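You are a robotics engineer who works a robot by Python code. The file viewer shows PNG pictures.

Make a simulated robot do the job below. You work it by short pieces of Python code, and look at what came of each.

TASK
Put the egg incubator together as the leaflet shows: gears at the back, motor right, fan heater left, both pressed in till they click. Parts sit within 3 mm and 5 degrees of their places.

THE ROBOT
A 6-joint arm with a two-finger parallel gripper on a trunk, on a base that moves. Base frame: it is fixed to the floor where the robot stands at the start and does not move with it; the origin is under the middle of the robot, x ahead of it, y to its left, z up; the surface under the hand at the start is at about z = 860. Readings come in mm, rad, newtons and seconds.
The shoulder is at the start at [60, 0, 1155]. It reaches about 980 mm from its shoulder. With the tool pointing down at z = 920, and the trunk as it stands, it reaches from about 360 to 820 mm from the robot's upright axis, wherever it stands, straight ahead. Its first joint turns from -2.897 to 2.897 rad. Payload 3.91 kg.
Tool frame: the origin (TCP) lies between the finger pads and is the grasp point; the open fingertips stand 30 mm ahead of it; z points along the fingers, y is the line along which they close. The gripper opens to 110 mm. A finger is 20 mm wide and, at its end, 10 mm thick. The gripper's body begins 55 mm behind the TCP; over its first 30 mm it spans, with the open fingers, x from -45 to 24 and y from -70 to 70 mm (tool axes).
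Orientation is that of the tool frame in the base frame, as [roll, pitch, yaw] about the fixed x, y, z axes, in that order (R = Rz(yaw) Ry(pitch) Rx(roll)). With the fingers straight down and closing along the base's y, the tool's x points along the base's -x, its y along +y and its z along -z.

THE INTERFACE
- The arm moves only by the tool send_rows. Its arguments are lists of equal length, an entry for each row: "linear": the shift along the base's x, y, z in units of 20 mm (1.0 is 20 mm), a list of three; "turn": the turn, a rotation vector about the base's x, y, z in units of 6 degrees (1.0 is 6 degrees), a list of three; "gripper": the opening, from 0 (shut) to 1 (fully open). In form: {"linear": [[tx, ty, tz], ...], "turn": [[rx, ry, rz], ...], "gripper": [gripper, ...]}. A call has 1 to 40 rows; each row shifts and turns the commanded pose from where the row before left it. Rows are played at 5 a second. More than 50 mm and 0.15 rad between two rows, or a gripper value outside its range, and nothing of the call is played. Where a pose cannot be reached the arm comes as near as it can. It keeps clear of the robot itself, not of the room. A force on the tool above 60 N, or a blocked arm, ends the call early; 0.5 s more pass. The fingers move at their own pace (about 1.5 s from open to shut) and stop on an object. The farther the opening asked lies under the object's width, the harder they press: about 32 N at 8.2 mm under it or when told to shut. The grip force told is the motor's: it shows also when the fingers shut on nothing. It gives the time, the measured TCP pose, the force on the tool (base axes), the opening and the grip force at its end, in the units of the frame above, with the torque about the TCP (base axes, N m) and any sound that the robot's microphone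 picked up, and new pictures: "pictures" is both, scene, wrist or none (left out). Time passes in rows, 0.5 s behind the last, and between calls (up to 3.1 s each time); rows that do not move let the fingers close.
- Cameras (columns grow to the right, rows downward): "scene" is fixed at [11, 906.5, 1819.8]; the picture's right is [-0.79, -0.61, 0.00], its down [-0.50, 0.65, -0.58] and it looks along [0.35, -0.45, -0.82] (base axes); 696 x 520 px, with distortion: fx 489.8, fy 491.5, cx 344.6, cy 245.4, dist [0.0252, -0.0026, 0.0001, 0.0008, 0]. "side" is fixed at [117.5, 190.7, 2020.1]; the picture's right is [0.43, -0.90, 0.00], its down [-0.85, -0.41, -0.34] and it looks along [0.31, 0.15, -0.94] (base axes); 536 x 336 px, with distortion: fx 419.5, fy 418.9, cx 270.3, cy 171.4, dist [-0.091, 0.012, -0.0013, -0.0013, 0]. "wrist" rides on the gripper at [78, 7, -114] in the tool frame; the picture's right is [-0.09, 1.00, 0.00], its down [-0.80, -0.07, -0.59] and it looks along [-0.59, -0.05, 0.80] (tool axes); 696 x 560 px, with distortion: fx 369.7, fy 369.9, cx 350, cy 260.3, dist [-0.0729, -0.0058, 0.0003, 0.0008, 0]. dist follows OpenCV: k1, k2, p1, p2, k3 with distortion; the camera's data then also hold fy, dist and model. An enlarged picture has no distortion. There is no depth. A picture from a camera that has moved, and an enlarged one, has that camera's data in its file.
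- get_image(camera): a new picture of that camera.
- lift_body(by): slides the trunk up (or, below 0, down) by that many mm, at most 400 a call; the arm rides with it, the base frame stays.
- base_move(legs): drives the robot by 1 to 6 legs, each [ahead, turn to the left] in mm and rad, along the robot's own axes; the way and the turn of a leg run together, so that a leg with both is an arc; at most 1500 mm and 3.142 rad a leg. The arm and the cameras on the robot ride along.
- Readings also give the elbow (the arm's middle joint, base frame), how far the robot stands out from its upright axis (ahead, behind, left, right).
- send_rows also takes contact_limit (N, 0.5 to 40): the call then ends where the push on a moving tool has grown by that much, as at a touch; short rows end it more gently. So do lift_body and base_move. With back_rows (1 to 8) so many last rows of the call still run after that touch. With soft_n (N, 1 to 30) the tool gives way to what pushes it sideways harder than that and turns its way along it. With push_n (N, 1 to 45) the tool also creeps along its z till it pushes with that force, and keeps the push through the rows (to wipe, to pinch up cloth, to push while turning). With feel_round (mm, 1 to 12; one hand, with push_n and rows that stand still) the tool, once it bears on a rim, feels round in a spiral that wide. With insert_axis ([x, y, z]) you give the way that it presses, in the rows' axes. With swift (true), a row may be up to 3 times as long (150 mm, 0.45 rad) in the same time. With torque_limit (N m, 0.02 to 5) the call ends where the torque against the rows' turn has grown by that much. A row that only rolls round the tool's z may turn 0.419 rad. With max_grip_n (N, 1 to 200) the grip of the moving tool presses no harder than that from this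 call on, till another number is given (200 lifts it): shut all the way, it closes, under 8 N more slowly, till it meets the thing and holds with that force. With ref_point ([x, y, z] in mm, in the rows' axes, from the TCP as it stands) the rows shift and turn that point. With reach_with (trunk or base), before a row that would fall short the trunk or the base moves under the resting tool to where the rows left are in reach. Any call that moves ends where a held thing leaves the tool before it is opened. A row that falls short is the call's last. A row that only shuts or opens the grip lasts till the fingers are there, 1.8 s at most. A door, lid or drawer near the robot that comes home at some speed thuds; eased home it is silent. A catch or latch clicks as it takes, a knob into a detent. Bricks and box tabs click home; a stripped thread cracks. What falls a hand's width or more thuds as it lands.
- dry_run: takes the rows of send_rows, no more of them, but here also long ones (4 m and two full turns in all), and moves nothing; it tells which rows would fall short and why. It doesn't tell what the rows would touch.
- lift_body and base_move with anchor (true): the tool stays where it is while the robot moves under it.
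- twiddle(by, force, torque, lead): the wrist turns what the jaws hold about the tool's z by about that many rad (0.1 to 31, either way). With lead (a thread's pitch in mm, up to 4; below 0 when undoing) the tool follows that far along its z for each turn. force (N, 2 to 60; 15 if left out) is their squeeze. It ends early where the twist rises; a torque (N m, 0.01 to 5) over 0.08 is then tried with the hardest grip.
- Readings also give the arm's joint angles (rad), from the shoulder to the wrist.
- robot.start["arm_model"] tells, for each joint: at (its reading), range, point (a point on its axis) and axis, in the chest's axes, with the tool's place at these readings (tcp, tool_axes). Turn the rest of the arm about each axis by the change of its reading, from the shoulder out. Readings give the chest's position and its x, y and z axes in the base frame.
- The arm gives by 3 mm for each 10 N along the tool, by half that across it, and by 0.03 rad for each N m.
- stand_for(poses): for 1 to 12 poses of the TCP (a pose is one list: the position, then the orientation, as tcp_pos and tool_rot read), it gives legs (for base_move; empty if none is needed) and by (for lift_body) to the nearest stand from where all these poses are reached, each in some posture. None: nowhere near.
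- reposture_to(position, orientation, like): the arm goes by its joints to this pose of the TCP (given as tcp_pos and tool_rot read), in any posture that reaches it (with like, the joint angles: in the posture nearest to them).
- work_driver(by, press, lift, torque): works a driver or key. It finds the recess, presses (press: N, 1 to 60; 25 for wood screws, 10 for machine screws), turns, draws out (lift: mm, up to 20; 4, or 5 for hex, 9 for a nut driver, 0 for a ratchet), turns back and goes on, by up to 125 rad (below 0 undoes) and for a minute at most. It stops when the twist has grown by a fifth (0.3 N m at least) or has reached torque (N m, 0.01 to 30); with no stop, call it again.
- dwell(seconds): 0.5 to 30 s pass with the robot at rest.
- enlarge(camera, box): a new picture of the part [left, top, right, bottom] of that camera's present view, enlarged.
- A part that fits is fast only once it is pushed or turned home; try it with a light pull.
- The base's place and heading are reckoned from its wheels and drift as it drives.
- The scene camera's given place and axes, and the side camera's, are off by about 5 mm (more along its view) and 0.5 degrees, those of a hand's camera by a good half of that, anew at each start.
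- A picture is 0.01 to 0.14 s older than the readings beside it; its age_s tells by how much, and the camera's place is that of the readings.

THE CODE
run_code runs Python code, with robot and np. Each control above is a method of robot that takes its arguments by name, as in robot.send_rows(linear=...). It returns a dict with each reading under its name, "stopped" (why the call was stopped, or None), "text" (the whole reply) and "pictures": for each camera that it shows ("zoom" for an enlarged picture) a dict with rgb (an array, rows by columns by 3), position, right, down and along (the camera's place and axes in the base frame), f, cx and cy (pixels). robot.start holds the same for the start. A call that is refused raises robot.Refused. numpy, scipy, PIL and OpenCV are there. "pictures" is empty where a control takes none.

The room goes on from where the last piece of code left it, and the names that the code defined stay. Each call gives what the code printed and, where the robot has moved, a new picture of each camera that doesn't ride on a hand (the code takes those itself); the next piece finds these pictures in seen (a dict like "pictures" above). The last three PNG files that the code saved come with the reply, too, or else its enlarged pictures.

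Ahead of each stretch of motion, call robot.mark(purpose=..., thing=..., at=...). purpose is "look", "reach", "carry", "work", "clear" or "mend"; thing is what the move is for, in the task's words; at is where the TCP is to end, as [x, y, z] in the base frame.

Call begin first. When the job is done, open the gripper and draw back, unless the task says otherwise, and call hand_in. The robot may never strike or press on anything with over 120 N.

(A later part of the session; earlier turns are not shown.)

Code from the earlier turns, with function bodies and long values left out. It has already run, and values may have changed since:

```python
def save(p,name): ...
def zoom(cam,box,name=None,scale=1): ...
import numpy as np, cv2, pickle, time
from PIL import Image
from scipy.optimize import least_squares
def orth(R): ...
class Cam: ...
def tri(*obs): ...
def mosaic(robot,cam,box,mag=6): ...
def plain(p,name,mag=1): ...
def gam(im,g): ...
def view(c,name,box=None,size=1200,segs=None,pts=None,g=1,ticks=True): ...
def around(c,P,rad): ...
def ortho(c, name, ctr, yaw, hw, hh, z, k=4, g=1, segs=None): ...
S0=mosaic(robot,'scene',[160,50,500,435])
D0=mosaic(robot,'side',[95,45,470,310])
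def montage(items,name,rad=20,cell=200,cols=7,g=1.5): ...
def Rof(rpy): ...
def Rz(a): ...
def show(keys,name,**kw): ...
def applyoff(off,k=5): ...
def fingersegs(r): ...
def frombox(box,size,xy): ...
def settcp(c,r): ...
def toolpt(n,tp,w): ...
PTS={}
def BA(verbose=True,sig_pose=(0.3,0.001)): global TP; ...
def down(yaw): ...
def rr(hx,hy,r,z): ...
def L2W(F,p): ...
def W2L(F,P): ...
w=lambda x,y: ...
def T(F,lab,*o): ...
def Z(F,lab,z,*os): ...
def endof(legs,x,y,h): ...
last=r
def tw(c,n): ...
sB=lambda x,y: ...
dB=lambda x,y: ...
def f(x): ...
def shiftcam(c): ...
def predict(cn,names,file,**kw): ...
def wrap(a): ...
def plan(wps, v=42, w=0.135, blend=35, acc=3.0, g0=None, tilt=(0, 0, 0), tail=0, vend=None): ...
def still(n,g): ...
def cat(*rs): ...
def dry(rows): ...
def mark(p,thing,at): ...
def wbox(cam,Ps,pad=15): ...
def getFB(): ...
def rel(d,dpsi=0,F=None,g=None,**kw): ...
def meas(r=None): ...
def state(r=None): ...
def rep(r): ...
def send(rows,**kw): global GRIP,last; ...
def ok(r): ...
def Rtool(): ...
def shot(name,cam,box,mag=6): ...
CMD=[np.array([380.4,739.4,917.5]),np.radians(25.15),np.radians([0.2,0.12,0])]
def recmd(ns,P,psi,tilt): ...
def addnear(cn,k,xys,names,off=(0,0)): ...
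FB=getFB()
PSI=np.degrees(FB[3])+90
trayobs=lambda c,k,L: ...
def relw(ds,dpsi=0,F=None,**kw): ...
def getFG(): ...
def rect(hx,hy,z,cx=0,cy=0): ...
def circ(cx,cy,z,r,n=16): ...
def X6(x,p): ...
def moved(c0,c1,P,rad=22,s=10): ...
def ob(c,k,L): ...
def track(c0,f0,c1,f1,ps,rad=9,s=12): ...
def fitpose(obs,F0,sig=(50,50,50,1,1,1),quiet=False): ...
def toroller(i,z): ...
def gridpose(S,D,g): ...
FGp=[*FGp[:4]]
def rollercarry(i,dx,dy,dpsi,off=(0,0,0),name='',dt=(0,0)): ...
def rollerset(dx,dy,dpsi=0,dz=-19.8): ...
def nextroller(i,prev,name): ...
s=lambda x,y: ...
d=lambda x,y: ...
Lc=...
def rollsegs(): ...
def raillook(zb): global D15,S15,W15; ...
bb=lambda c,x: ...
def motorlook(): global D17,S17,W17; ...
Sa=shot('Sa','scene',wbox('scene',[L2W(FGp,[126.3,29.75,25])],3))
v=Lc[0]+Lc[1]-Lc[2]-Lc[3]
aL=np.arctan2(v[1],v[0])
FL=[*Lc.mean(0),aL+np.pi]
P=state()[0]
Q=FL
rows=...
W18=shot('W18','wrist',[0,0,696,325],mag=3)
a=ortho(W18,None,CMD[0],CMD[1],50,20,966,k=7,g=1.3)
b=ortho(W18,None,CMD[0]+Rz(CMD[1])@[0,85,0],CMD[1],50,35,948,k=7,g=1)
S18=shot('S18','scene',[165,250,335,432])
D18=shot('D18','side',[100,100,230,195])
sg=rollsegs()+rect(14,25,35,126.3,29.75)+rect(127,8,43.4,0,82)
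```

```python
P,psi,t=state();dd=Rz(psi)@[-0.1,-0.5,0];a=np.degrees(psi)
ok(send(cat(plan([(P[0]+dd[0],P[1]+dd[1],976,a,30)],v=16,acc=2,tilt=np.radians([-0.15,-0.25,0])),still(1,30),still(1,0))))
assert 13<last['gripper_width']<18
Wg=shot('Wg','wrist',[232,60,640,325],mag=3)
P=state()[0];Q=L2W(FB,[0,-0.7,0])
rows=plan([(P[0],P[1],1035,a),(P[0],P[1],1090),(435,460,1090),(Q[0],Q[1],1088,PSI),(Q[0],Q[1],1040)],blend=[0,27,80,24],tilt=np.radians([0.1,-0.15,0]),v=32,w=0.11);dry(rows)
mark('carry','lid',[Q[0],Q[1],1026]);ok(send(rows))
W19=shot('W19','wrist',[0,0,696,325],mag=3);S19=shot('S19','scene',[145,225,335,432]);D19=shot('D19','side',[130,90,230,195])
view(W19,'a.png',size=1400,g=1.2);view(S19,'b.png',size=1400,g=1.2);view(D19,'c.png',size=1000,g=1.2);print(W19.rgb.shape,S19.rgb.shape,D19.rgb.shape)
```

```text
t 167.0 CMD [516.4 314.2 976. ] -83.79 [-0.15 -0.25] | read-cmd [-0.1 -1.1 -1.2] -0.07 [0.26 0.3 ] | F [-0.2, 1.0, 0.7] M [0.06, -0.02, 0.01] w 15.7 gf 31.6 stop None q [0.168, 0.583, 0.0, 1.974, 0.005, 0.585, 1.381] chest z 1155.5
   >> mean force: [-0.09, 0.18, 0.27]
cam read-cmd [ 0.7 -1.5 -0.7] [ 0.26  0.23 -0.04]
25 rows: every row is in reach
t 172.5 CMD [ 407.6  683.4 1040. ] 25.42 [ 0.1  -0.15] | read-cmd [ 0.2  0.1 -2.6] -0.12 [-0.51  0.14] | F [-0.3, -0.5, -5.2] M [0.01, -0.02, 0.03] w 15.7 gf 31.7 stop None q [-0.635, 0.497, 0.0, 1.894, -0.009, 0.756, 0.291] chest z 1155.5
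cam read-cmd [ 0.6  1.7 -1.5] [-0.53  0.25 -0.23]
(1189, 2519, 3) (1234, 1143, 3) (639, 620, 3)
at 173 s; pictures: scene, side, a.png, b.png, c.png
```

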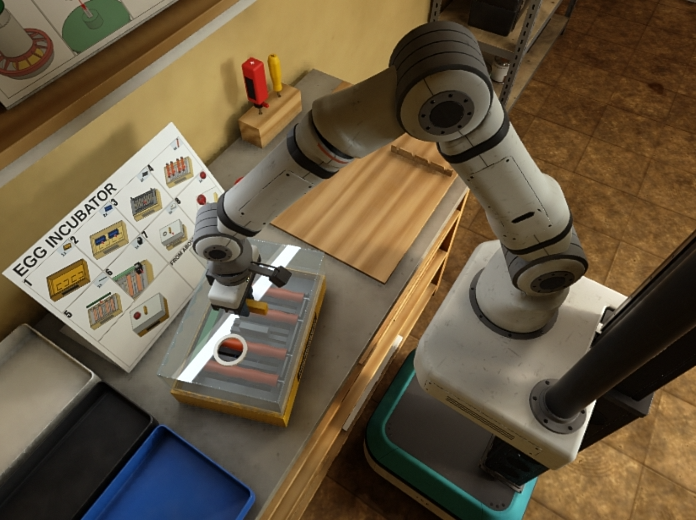

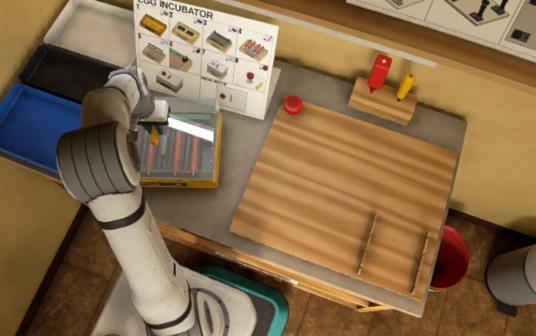

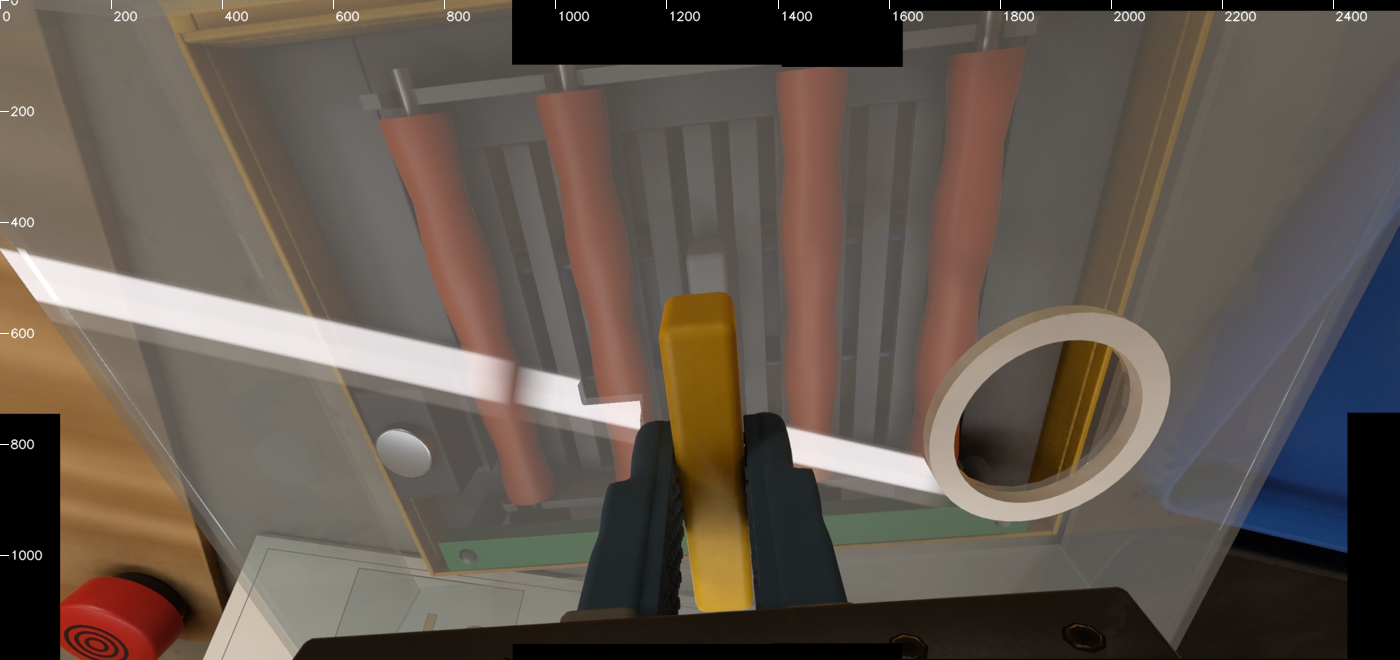

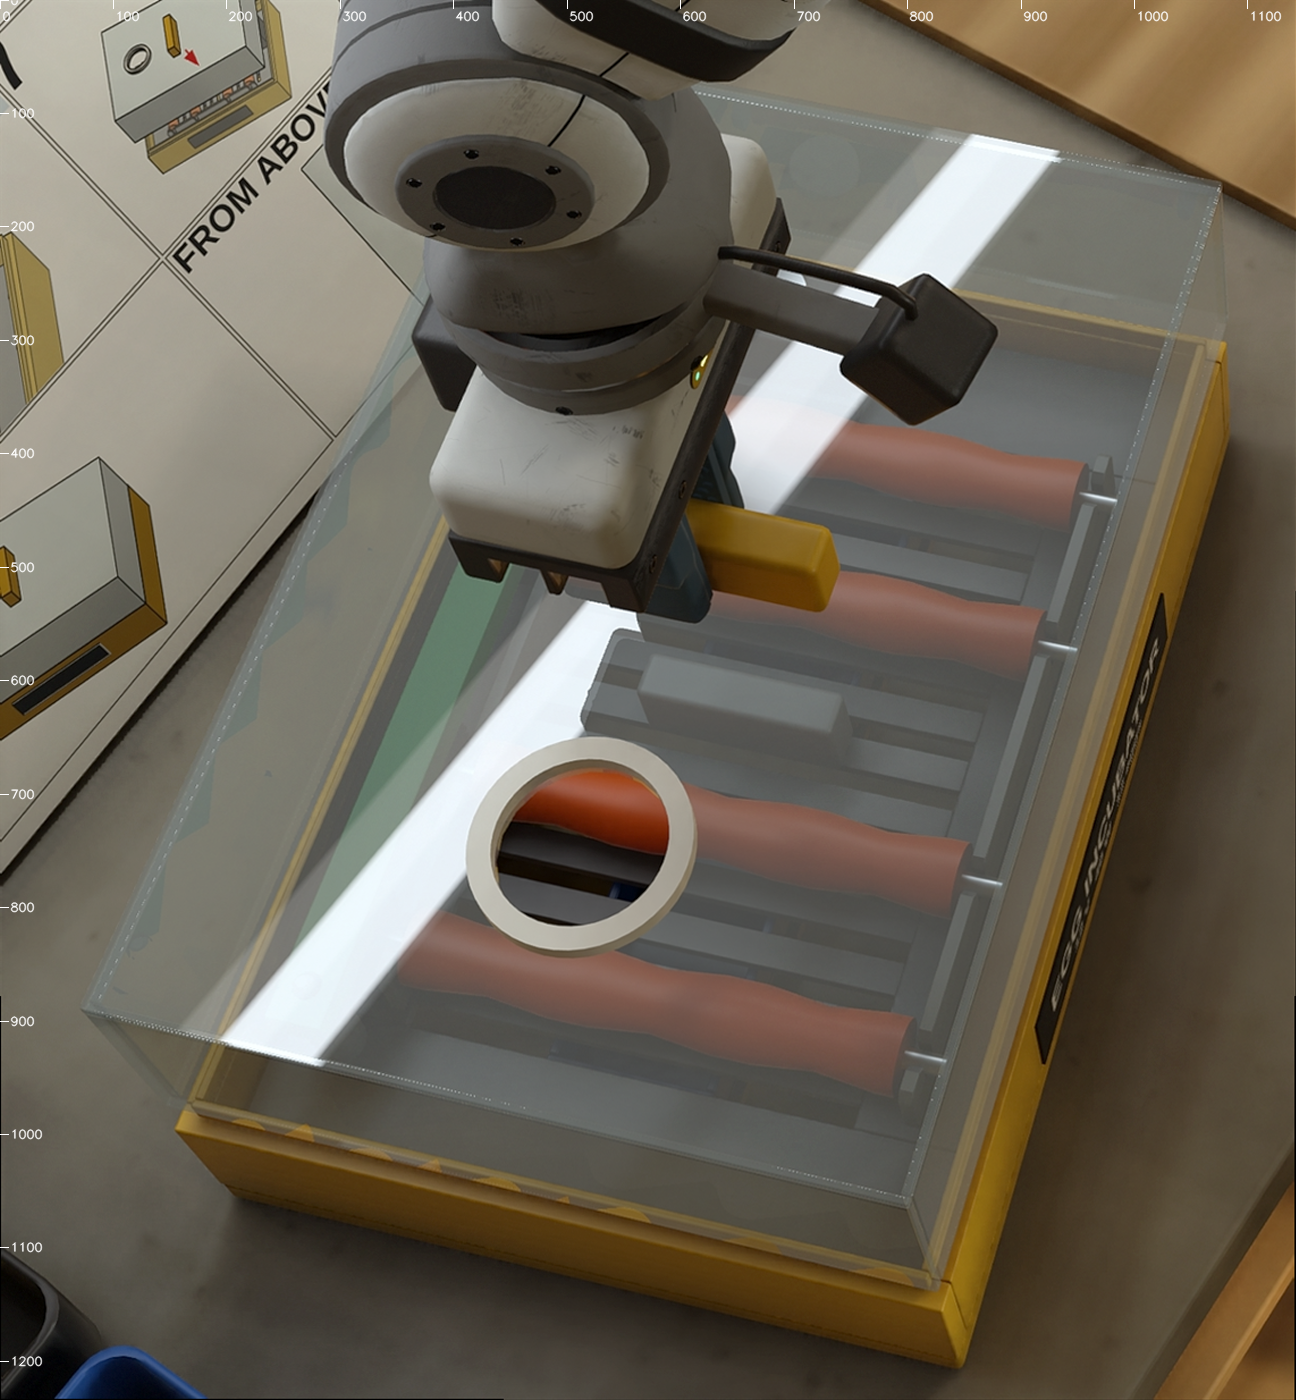

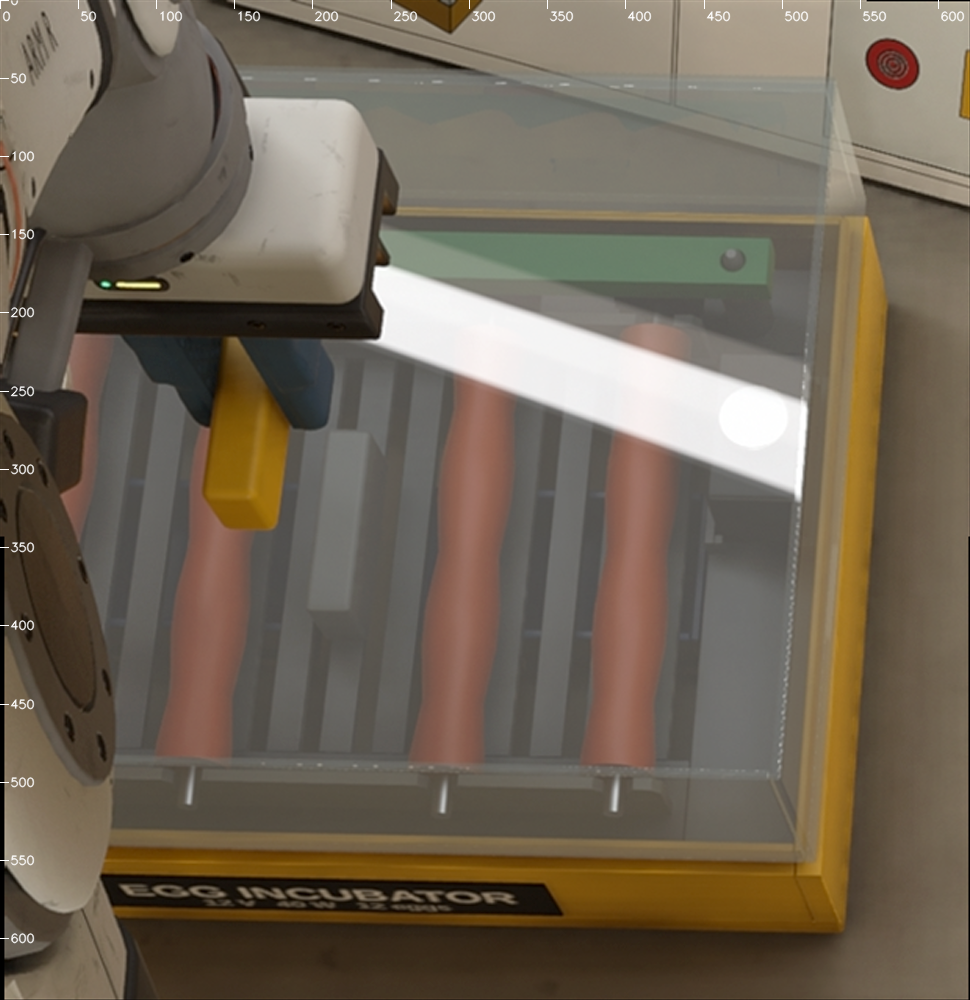

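```python
hx,hy,hz=153.5,108.5,75.5
oS=ob(S19,1234/1400,[((-hx,hy,hz),(81,1009)),((-hx,-hy,hz),(913,1203)),((hx,-hy,hz),(1222,184)),((-hx,-hy,0),(946,1290)),((-hx,hy,0),(167,1100)),((hx,-hy,0),(1226,318)),((-85,0,82),(580,843))])
oD=ob(D19,.639,[((hx,hy,hz),(833,78)),((hx,-hy,hz),(783,779)),((hx,-hy,0),(815,864)),((hx,hy,0),(864,205))])
fl=fitpose(oS+oD,[*FB[:2],929,FB[3]]);print(W2L(FB,fl[:3]),np.degrees(fl[3]-FB[3]))
def stretch(im):
    lo,hi=np.percentile(im,[1,99]);return np.clip((im-lo)/(hi-lo)*255,0,255).astype(np.uint8)
ims=[]
for c,p,uv in oS[:6]+oD:
    u=c.proj(X6(fl,p));im=stretch(view(c,None,[u[0]-25,u[1]-25,u[0]+25,u[1]+25],size=250,ticks=False)[:249,:249]).copy();cv2.drawMarker(im,(125,125),(255,0,255),0,10);ims.append(im)
Image.fromarray(np.vstack([np.hstack(ims[:5]),np.hstack(ims[5:])])).save('a.png')
print('led',S19.proj(tw(S19,'t_led'))*1400/1234,D19.proj(tw(D19,'t_led'))/.639);T(FB,'led',(S19,np.array((697.5,376))*1234/1400),(D19,np.array((105.5,284))*.639));print(W2L(FB,tw(S19,'t_led')))
Image.fromarray(np.vstack([stretch(ortho(W19,None,L2W(FB,[x,0,0]),FB[3]+np.pi/2,115,14,FB[2]+66.6,k=6)[25:]) for x in (-150,150)])).save('b.png')
```

```text
fit [407.66 682.41 929.56] [-64.55   0.1   -0.09] res med 0.6 max 8.6
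[ 0.894 -1.085 71.659] 0.03445807238800447
led [702.468 372.262] [101.801 287.018]
led [ -6.8 -23.6 267.3] [0.18, 0.18]
[ -6.795 -25.36  269.61 ]
at 173 s; pictures: a.png, b.png
```

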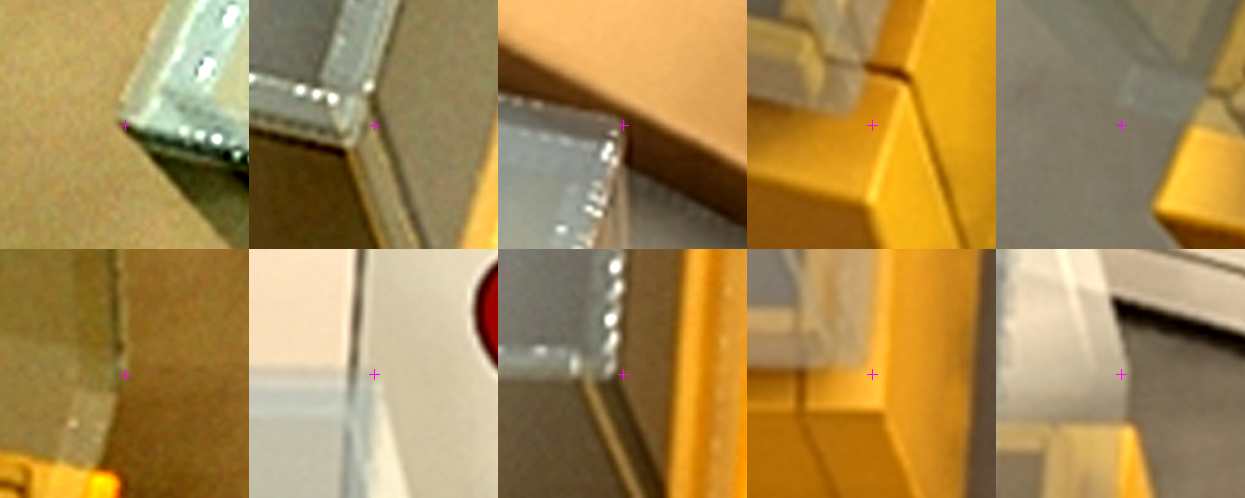

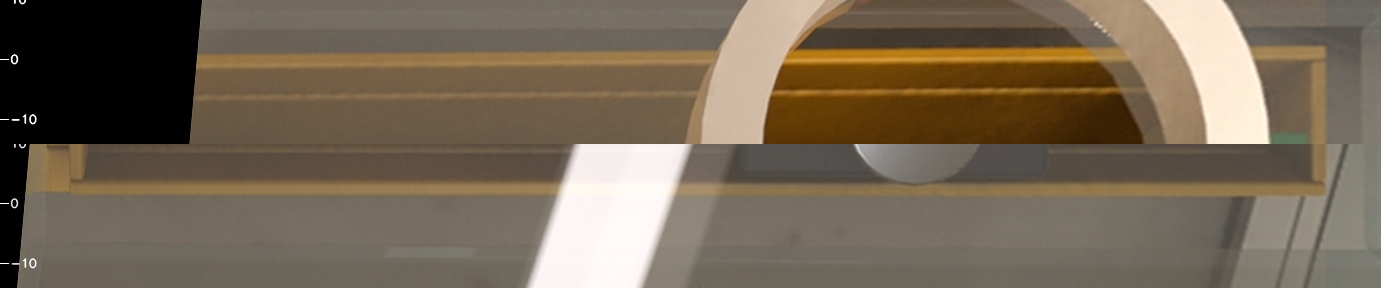

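```python
offs=[(-6,-2),(-16,21),(1,-6),(-19,-9),(-7,-21),(2,-6),(-2,-6),(-6,5),(-6,-6),(7,-14)]
o2=[(c,p,c.proj(X6(fl,p))+np.array(o)/5) for (c,p,uv),o in zip(oS[:6]+oD,offs)]
def f(x): return np.r_[np.concatenate([c.proj(X6(x[:6],np.array(p)/[hx,hy,hz]*x[6:]))-uv for c,p,uv in o2]),(x[6:]-[hx,hy,hz])/1.0]
sol=least_squares(f,np.r_[fl,hx,hy,hz],x_scale='jac');x=sol.x;print(W2L(FB,x[:3]),np.degrees(x[3]-FB[3]),np.degrees(x[4:6]),x[6:],sol.fun.round(1));fl2=x[:6]
print('ring',S19.proj(X6(fl2,(-85,0,x[8]+6.3)))*1400/1234)
# hand pose error from the base's lip in the wrist view, then the lid's lower edges against it
ims=[]
for (cx,cy) in ((150,-104),(150,105),(-150,105)):
    ims.append(stretch(ortho(W19,None,L2W(FB,[cx,cy,0]),FB[3],22,22,FB[2]+66.6,k=10)[25:,40:]))
Image.fromarray(np.hstack(ims)).save('a.png');print(W2L(FB,W19.pose()[0]))
```

```text
[ 1.541 -0.476 72.147] -0.21784450158280946 [-0.32  -0.613] [153.399 108.45   75.094] [ 0.2 -0.5  0.1 -0.8  0.4  1.3  0.3  1.5 -0.2  0.  -0.4 -1.2  0.2 -0.3 -0.9 -1.   0.9  0.2  0.   0.5 -0.1 -0.  -0.4]
ring [581.668 841.223]
[ -6.693 -81.528 296.741]
at 173 s; pictures: a.png
```

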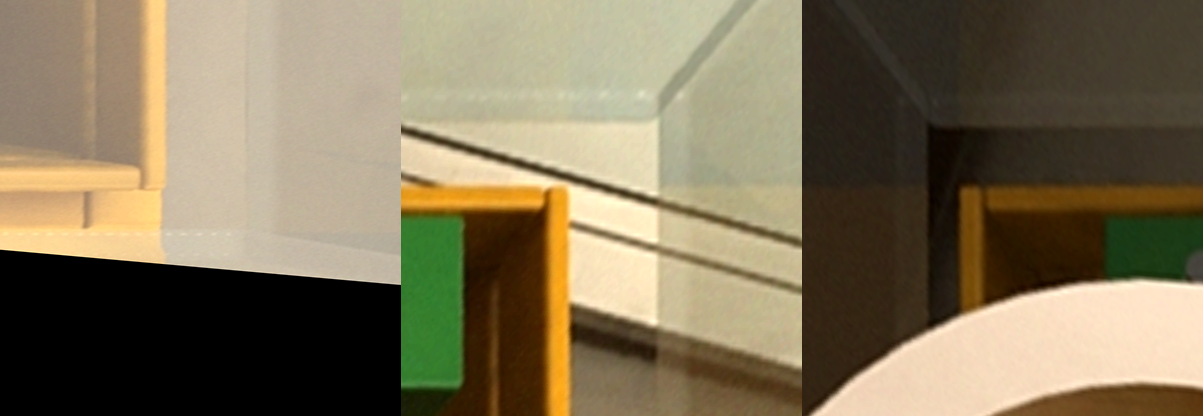

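```python
send(cat(relw([[-0.65,1.4,-3.5]],0.27,v=1.5,tilt=CMD[2]+np.radians([0.32,0.55,0])),still(2,0)))
def lidlook():
    global W19,S19
    W19=shot('W19','wrist',[0,0,696,325],mag=3)
    Image.fromarray(np.hstack([stretch(ortho(W19,None,L2W(FB,[cx,cy,0]),FB[3],17,17,FB[2]+66.6,k=10)[25:,40:]) for cx,cy in ((150,-104),(150,105),(-150,105),(-150,-60))])).save('a.png')
    S19=shot('S19','scene',[145,225,335,432]);view(S19,'b.png',size=900,g=1.2)
lidlook()
```

```text
t 174.0 CMD [ 408.6  684.6 1036.5] 25.69 [0.42 0.4 ] | read-cmd [-0.1 -0.8 -1. ] 0.01 [-0.49 -0.05] | F [0.0, 0.2, -6.0] M [-0.01, 0.02, 0.02] w 15.7 gf 31.6 stop None q [-0.63, 0.503, 0.0, 1.894, 0.005, 0.752, 0.269] chest z 1155.5
   >> mean force: [-0.28, 0.14, -5.32]
cam read-cmd [ 0.1 -0.8  1. ] [-0.44  0.06 -0.05]
at 174 s; pictures: scene, side, a.png, b.png
```

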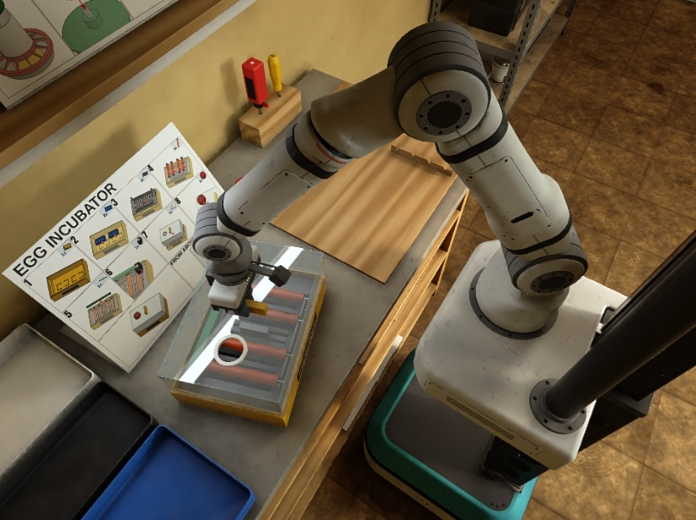

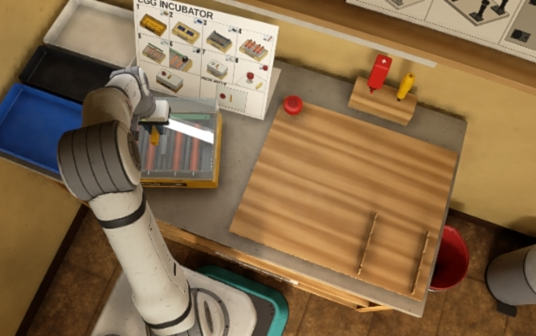

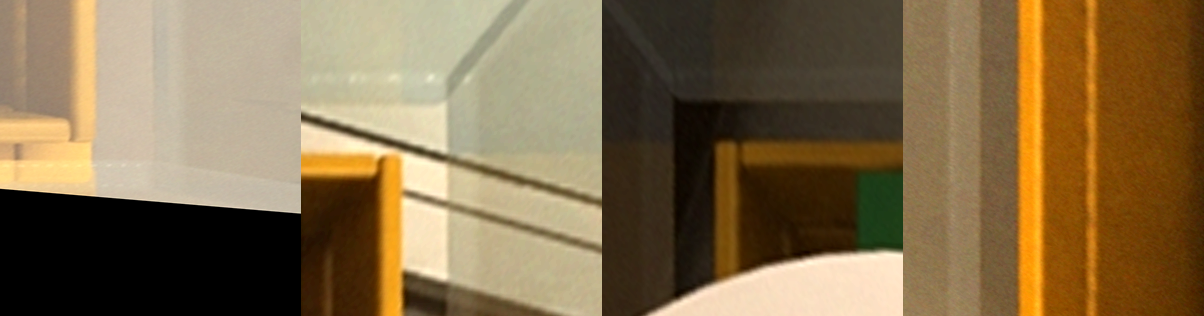

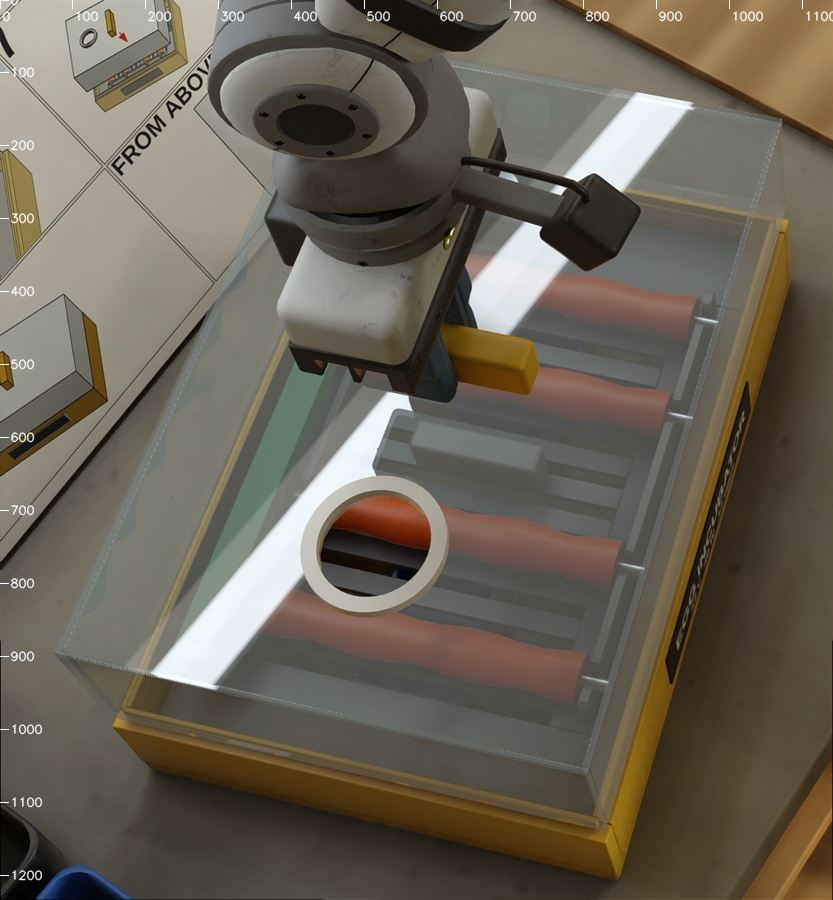

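```python
send(cat(relw([[-0.4,0.25,-1],[-0.4,0.25,-13]],-0.1,v=2,blend=.4),still(3,0)),contact_limit=12)
lidlook()
```

```text
t 176.6 CMD [ 408.7  685.  1023.5] 25.59 [0.42 0.4 ] | read-cmd [ 0.2 -1.2  0.1] -0.00 [-0.44 -0.15] | F [0.6, 0.0, -3.8] M [-0.18, -0.29, 0.01] w 15.7 gf 32.0 stop None q [-0.632, 0.524, 0.0, 1.897, 0.005, 0.724, 0.271] chest z 1155.5
   >> mean force: [0.21, -0.24, -2.7]
cam read-cmd [-0.2 -0.3  0.5] [-0.38 -0.18  0.07]
at 177 s; pictures: scene, side, a.png, b.png
```

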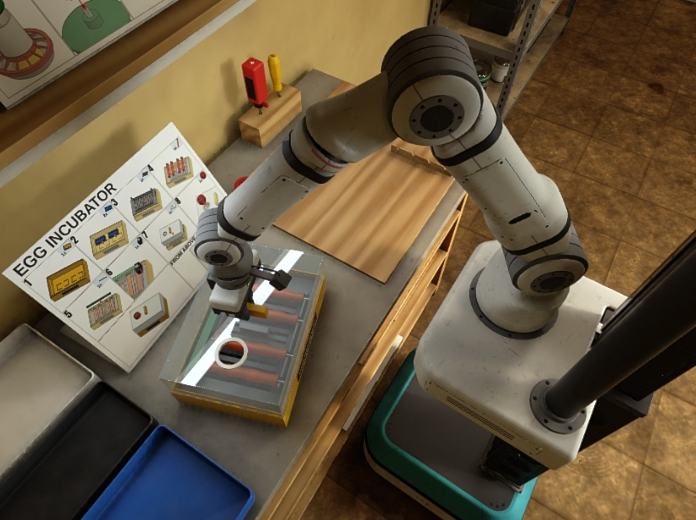

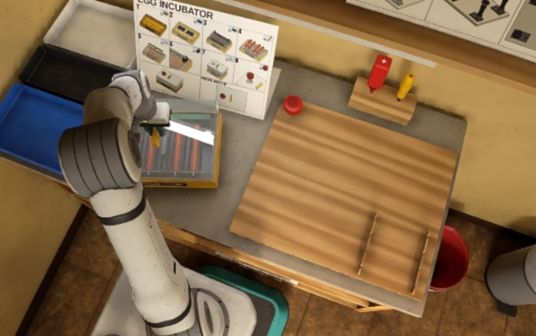

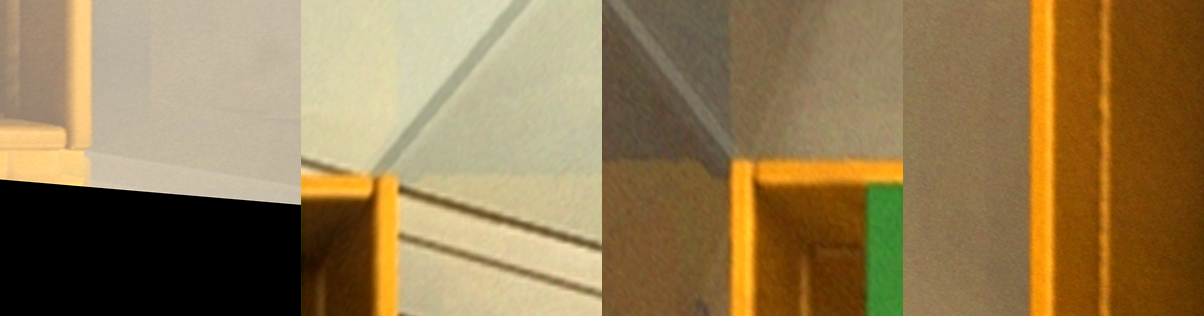

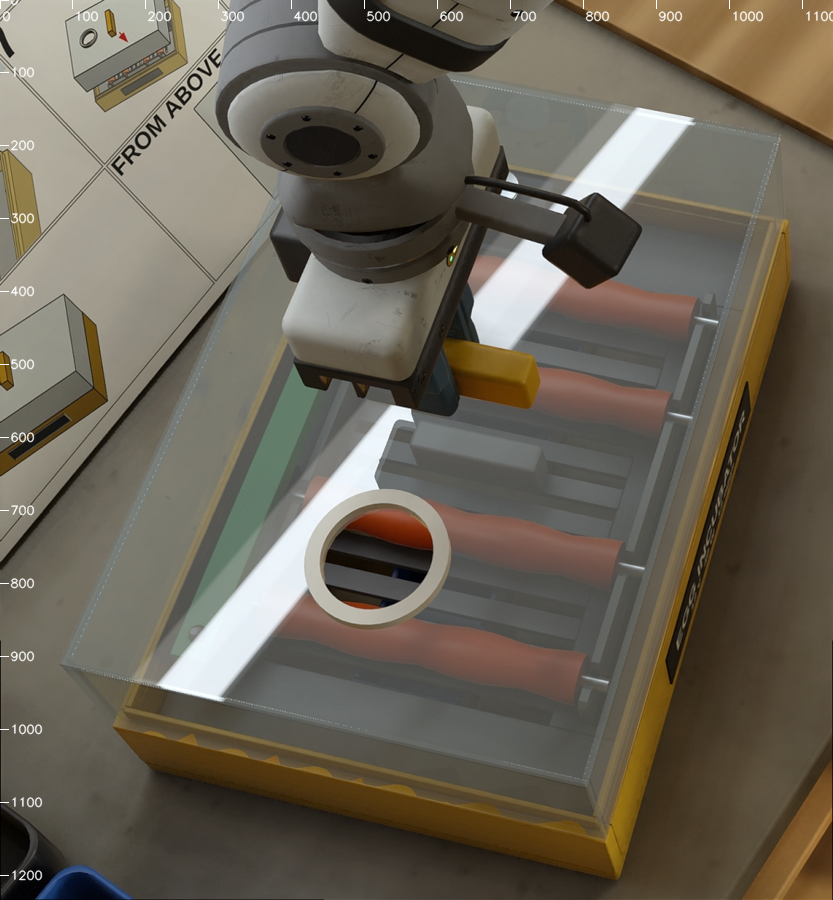

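```python
P=state()[0];mark('clear','lid',[P[0],P[1],1075])
ok(send(cat(rel([0,0,-1.2],acc=1,g=0),still(1,36))))
P=state()[0];Q=PTS['F']
rows=plan([(P[0],P[1],P[2]+28,np.degrees(CMD[1]),36),(P[0],P[1],1082),(590,412,1060,62,74),(Q[0],Q[1],1010,65,74),(Q[0],Q[1],950)],blend=[0,16,60,30],tilt=np.radians([0.1,0.1,0]),v=34,acc=4);dry(rows)
mark('reach','fan heater',[Q[0],Q[1],914]);ok(send(rows))
W20=shot('W20','wrist',[232,100,464,300],mag=3);ortho(W20,'a.png',CMD[0],CMD[1],45,36,908.3,k=8,g=1.3)
S20=shot('S20','scene',[145,225,335,432]);D20=shot('D20','side',[90,90,230,195])
LM=rect(153.5,108.5,58.3)+rect(153.5,108.5,58.3+75.3)+circ(-85,0,58.3+81.8,23,24)
view(S20,'b.png',size=1000,g=1.3,segs=X6(FB,LM));view(D20,'c.png',size=1100,g=1.3,segs=X6(FB,LM));print(S20.rgb.shape,D20.rgb.shape)
```

```text
t 177.5 CMD [ 408.7  685.  1022.3] 25.59 [0.42 0.4 ] | read-cmd [ 0.4 -0.3  0.7] -0.06 [0.03 0.2 ] | F [-0.9, 0.9, 3.3] M [0.01, -0.02, 0.0] w 35.2 gf 0.1 stop None q [-0.628, 0.525, 0.0, 1.897, 0.017, 0.721, 0.258] chest z 1155.5
21 rows: every row is in reach
t 182.0 CMD [702.5 413.3 950. ] 65.00 [0.1 0.1] | read-cmd [-0.1 -0.3  0.2] 0.01 [-0.06 -0.02] | F [-0.4, 1.2, -1.4] M [-0.03, -0.01, -0.02] w 74.9 gf 0.0 stop None q [-0.003, 0.988, 0.0, 1.215, 0.0, 0.941, -1.042] chest z 1155.5
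cam read-cmd [1.2 0.1 0.6] [-0.04  0.03 -0.02]
(1234, 1143, 3) (644, 867, 3)
at 182 s; pictures: scene, side, a.png, b.png, c.png
```

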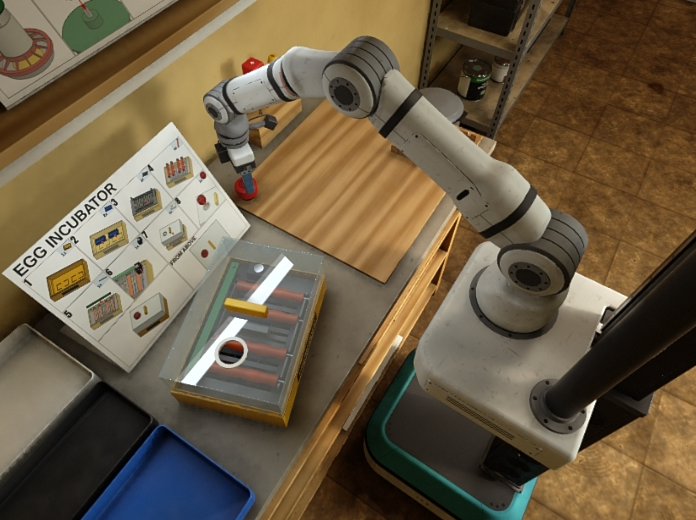

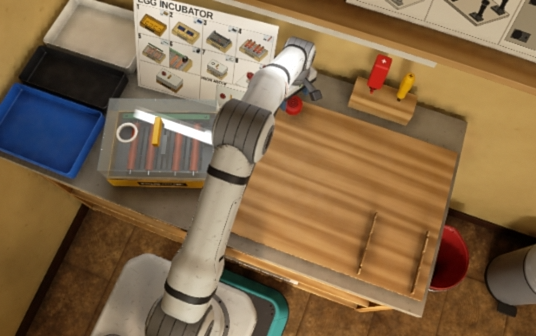

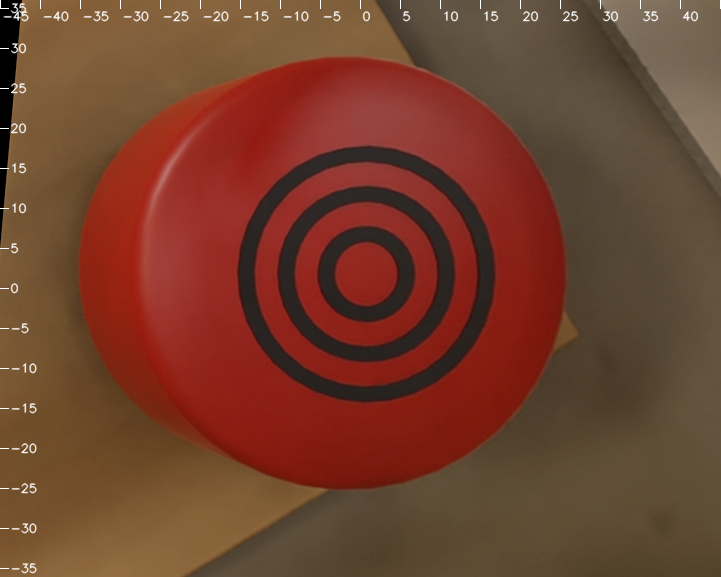

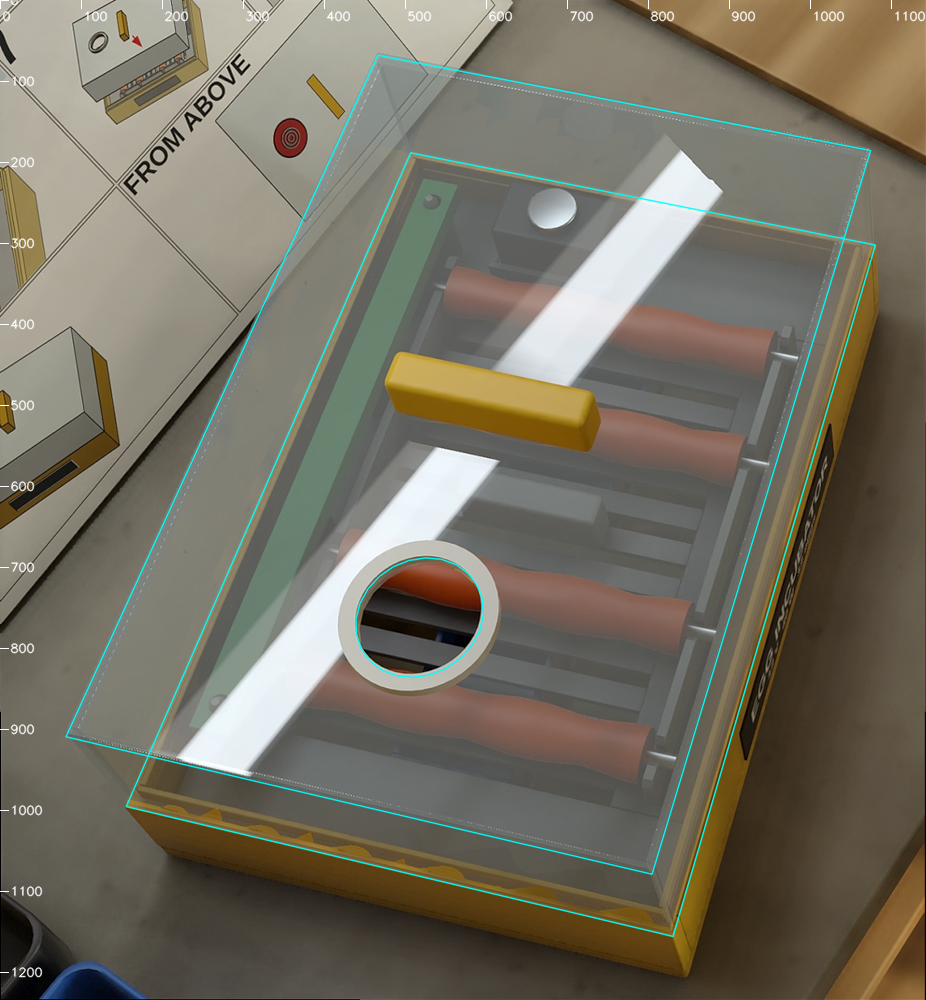

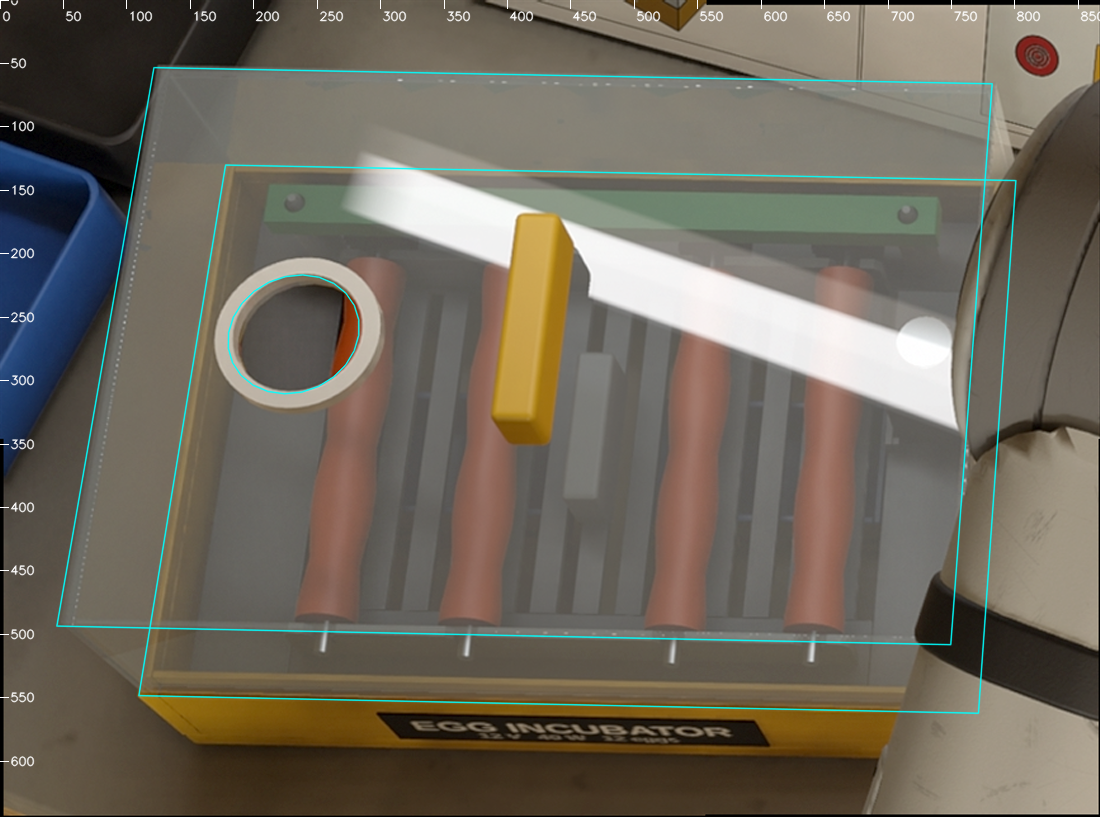

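```python
RG=T(FB,'ring',(S20,np.array((419,615.7))*1.234),(D20,np.array((295,333))*867/1100))
P,psi,t=state();dd=Rz(psi)@[0.7,1.85,0];a=np.degrees(psi)
ok(send(cat(plan([(P[0]+dd[0],P[1]+dd[1],912.5,a,66)],v=18,acc=2,tilt=t),still(1,66),still(1,0))))
assert 50<last['gripper_width']<56
P=state()[0];Q=RG
rows=plan([(P[0],P[1],1000,a),(590,415,1092),(Q[0],Q[1],1092,a),(Q[0],Q[1],1050)],blend=[40,60,21],tilt=np.radians([0.1,0.1,0]),v=34,acc=4);dry(rows)
mark('carry','fan heater',[Q[0],Q[1],1034]);ok(send(rows))
def fanlook():
    global W21,S21,D21
    W21=shot('W21','wrist',[232,100,464,300],mag=4);a=ortho(W21,None,CMD[0],CMD[1],40,34,RG[2],k=9,g=1.3);b=ortho(W21,None,CMD[0],CMD[1],40,34,CMD[0][2]-4.4,k=9,g=1.3);Image.fromarray(np.hstack([a,b])).save('a.png')
    S21=shot('S21','scene',wbox('scene',[RG+[0,0,40]],3));D21=shot('D21','side',wbox('side',[RG+[0,0,30]],3))
    Image.fromarray(np.hstack([view(c,None,around(c,RG+[0,0,25],60),size=600,g=1.5,ticks=False)[:598,:598] for c in (S21,D21)])).save('b.png')
fanlook()
```

```text
ring [-84.6   0.4 139.5] [0.06, 0.06]
t 184.3 CMD [701.1 414.7 912.5] 65.00 [0.1 0.1] | read-cmd [ 0.6  0.1 -1.6] 0.01 [-0.14  0.08] | F [-0.5, 0.5, 0.2] M [-0.03, -0.01, -0.01] w 54.3 gf 32.0 stop None q [-0.005, 1.047, 0.0, 1.213, 0.0, 0.885, -1.04] chest z 1155.5
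   >> mean force: [0.03, -0.28, 0.02]
24 rows: every row is in reach
t 189.5 CMD [ 372.3  760.3 1050. ] 65.00 [0.1 0.1] | read-cmd [-0.5 -1.4  1.3] -0.05 [-0.19 -0.02] | F [-0.9, -1.1, -0.8] M [-0.03, 0.02, 0.0] w 54.3 gf 32.2 stop None q [-0.785, 0.536, 0.0, 1.784, -0.002, 0.824, -0.258] chest z 1155.5
cam read-cmd [-0.6  0.2  0.7] [-0.27  0.04 -0.04]
at 189 s; pictures: scene, side, a.png, b.png
```

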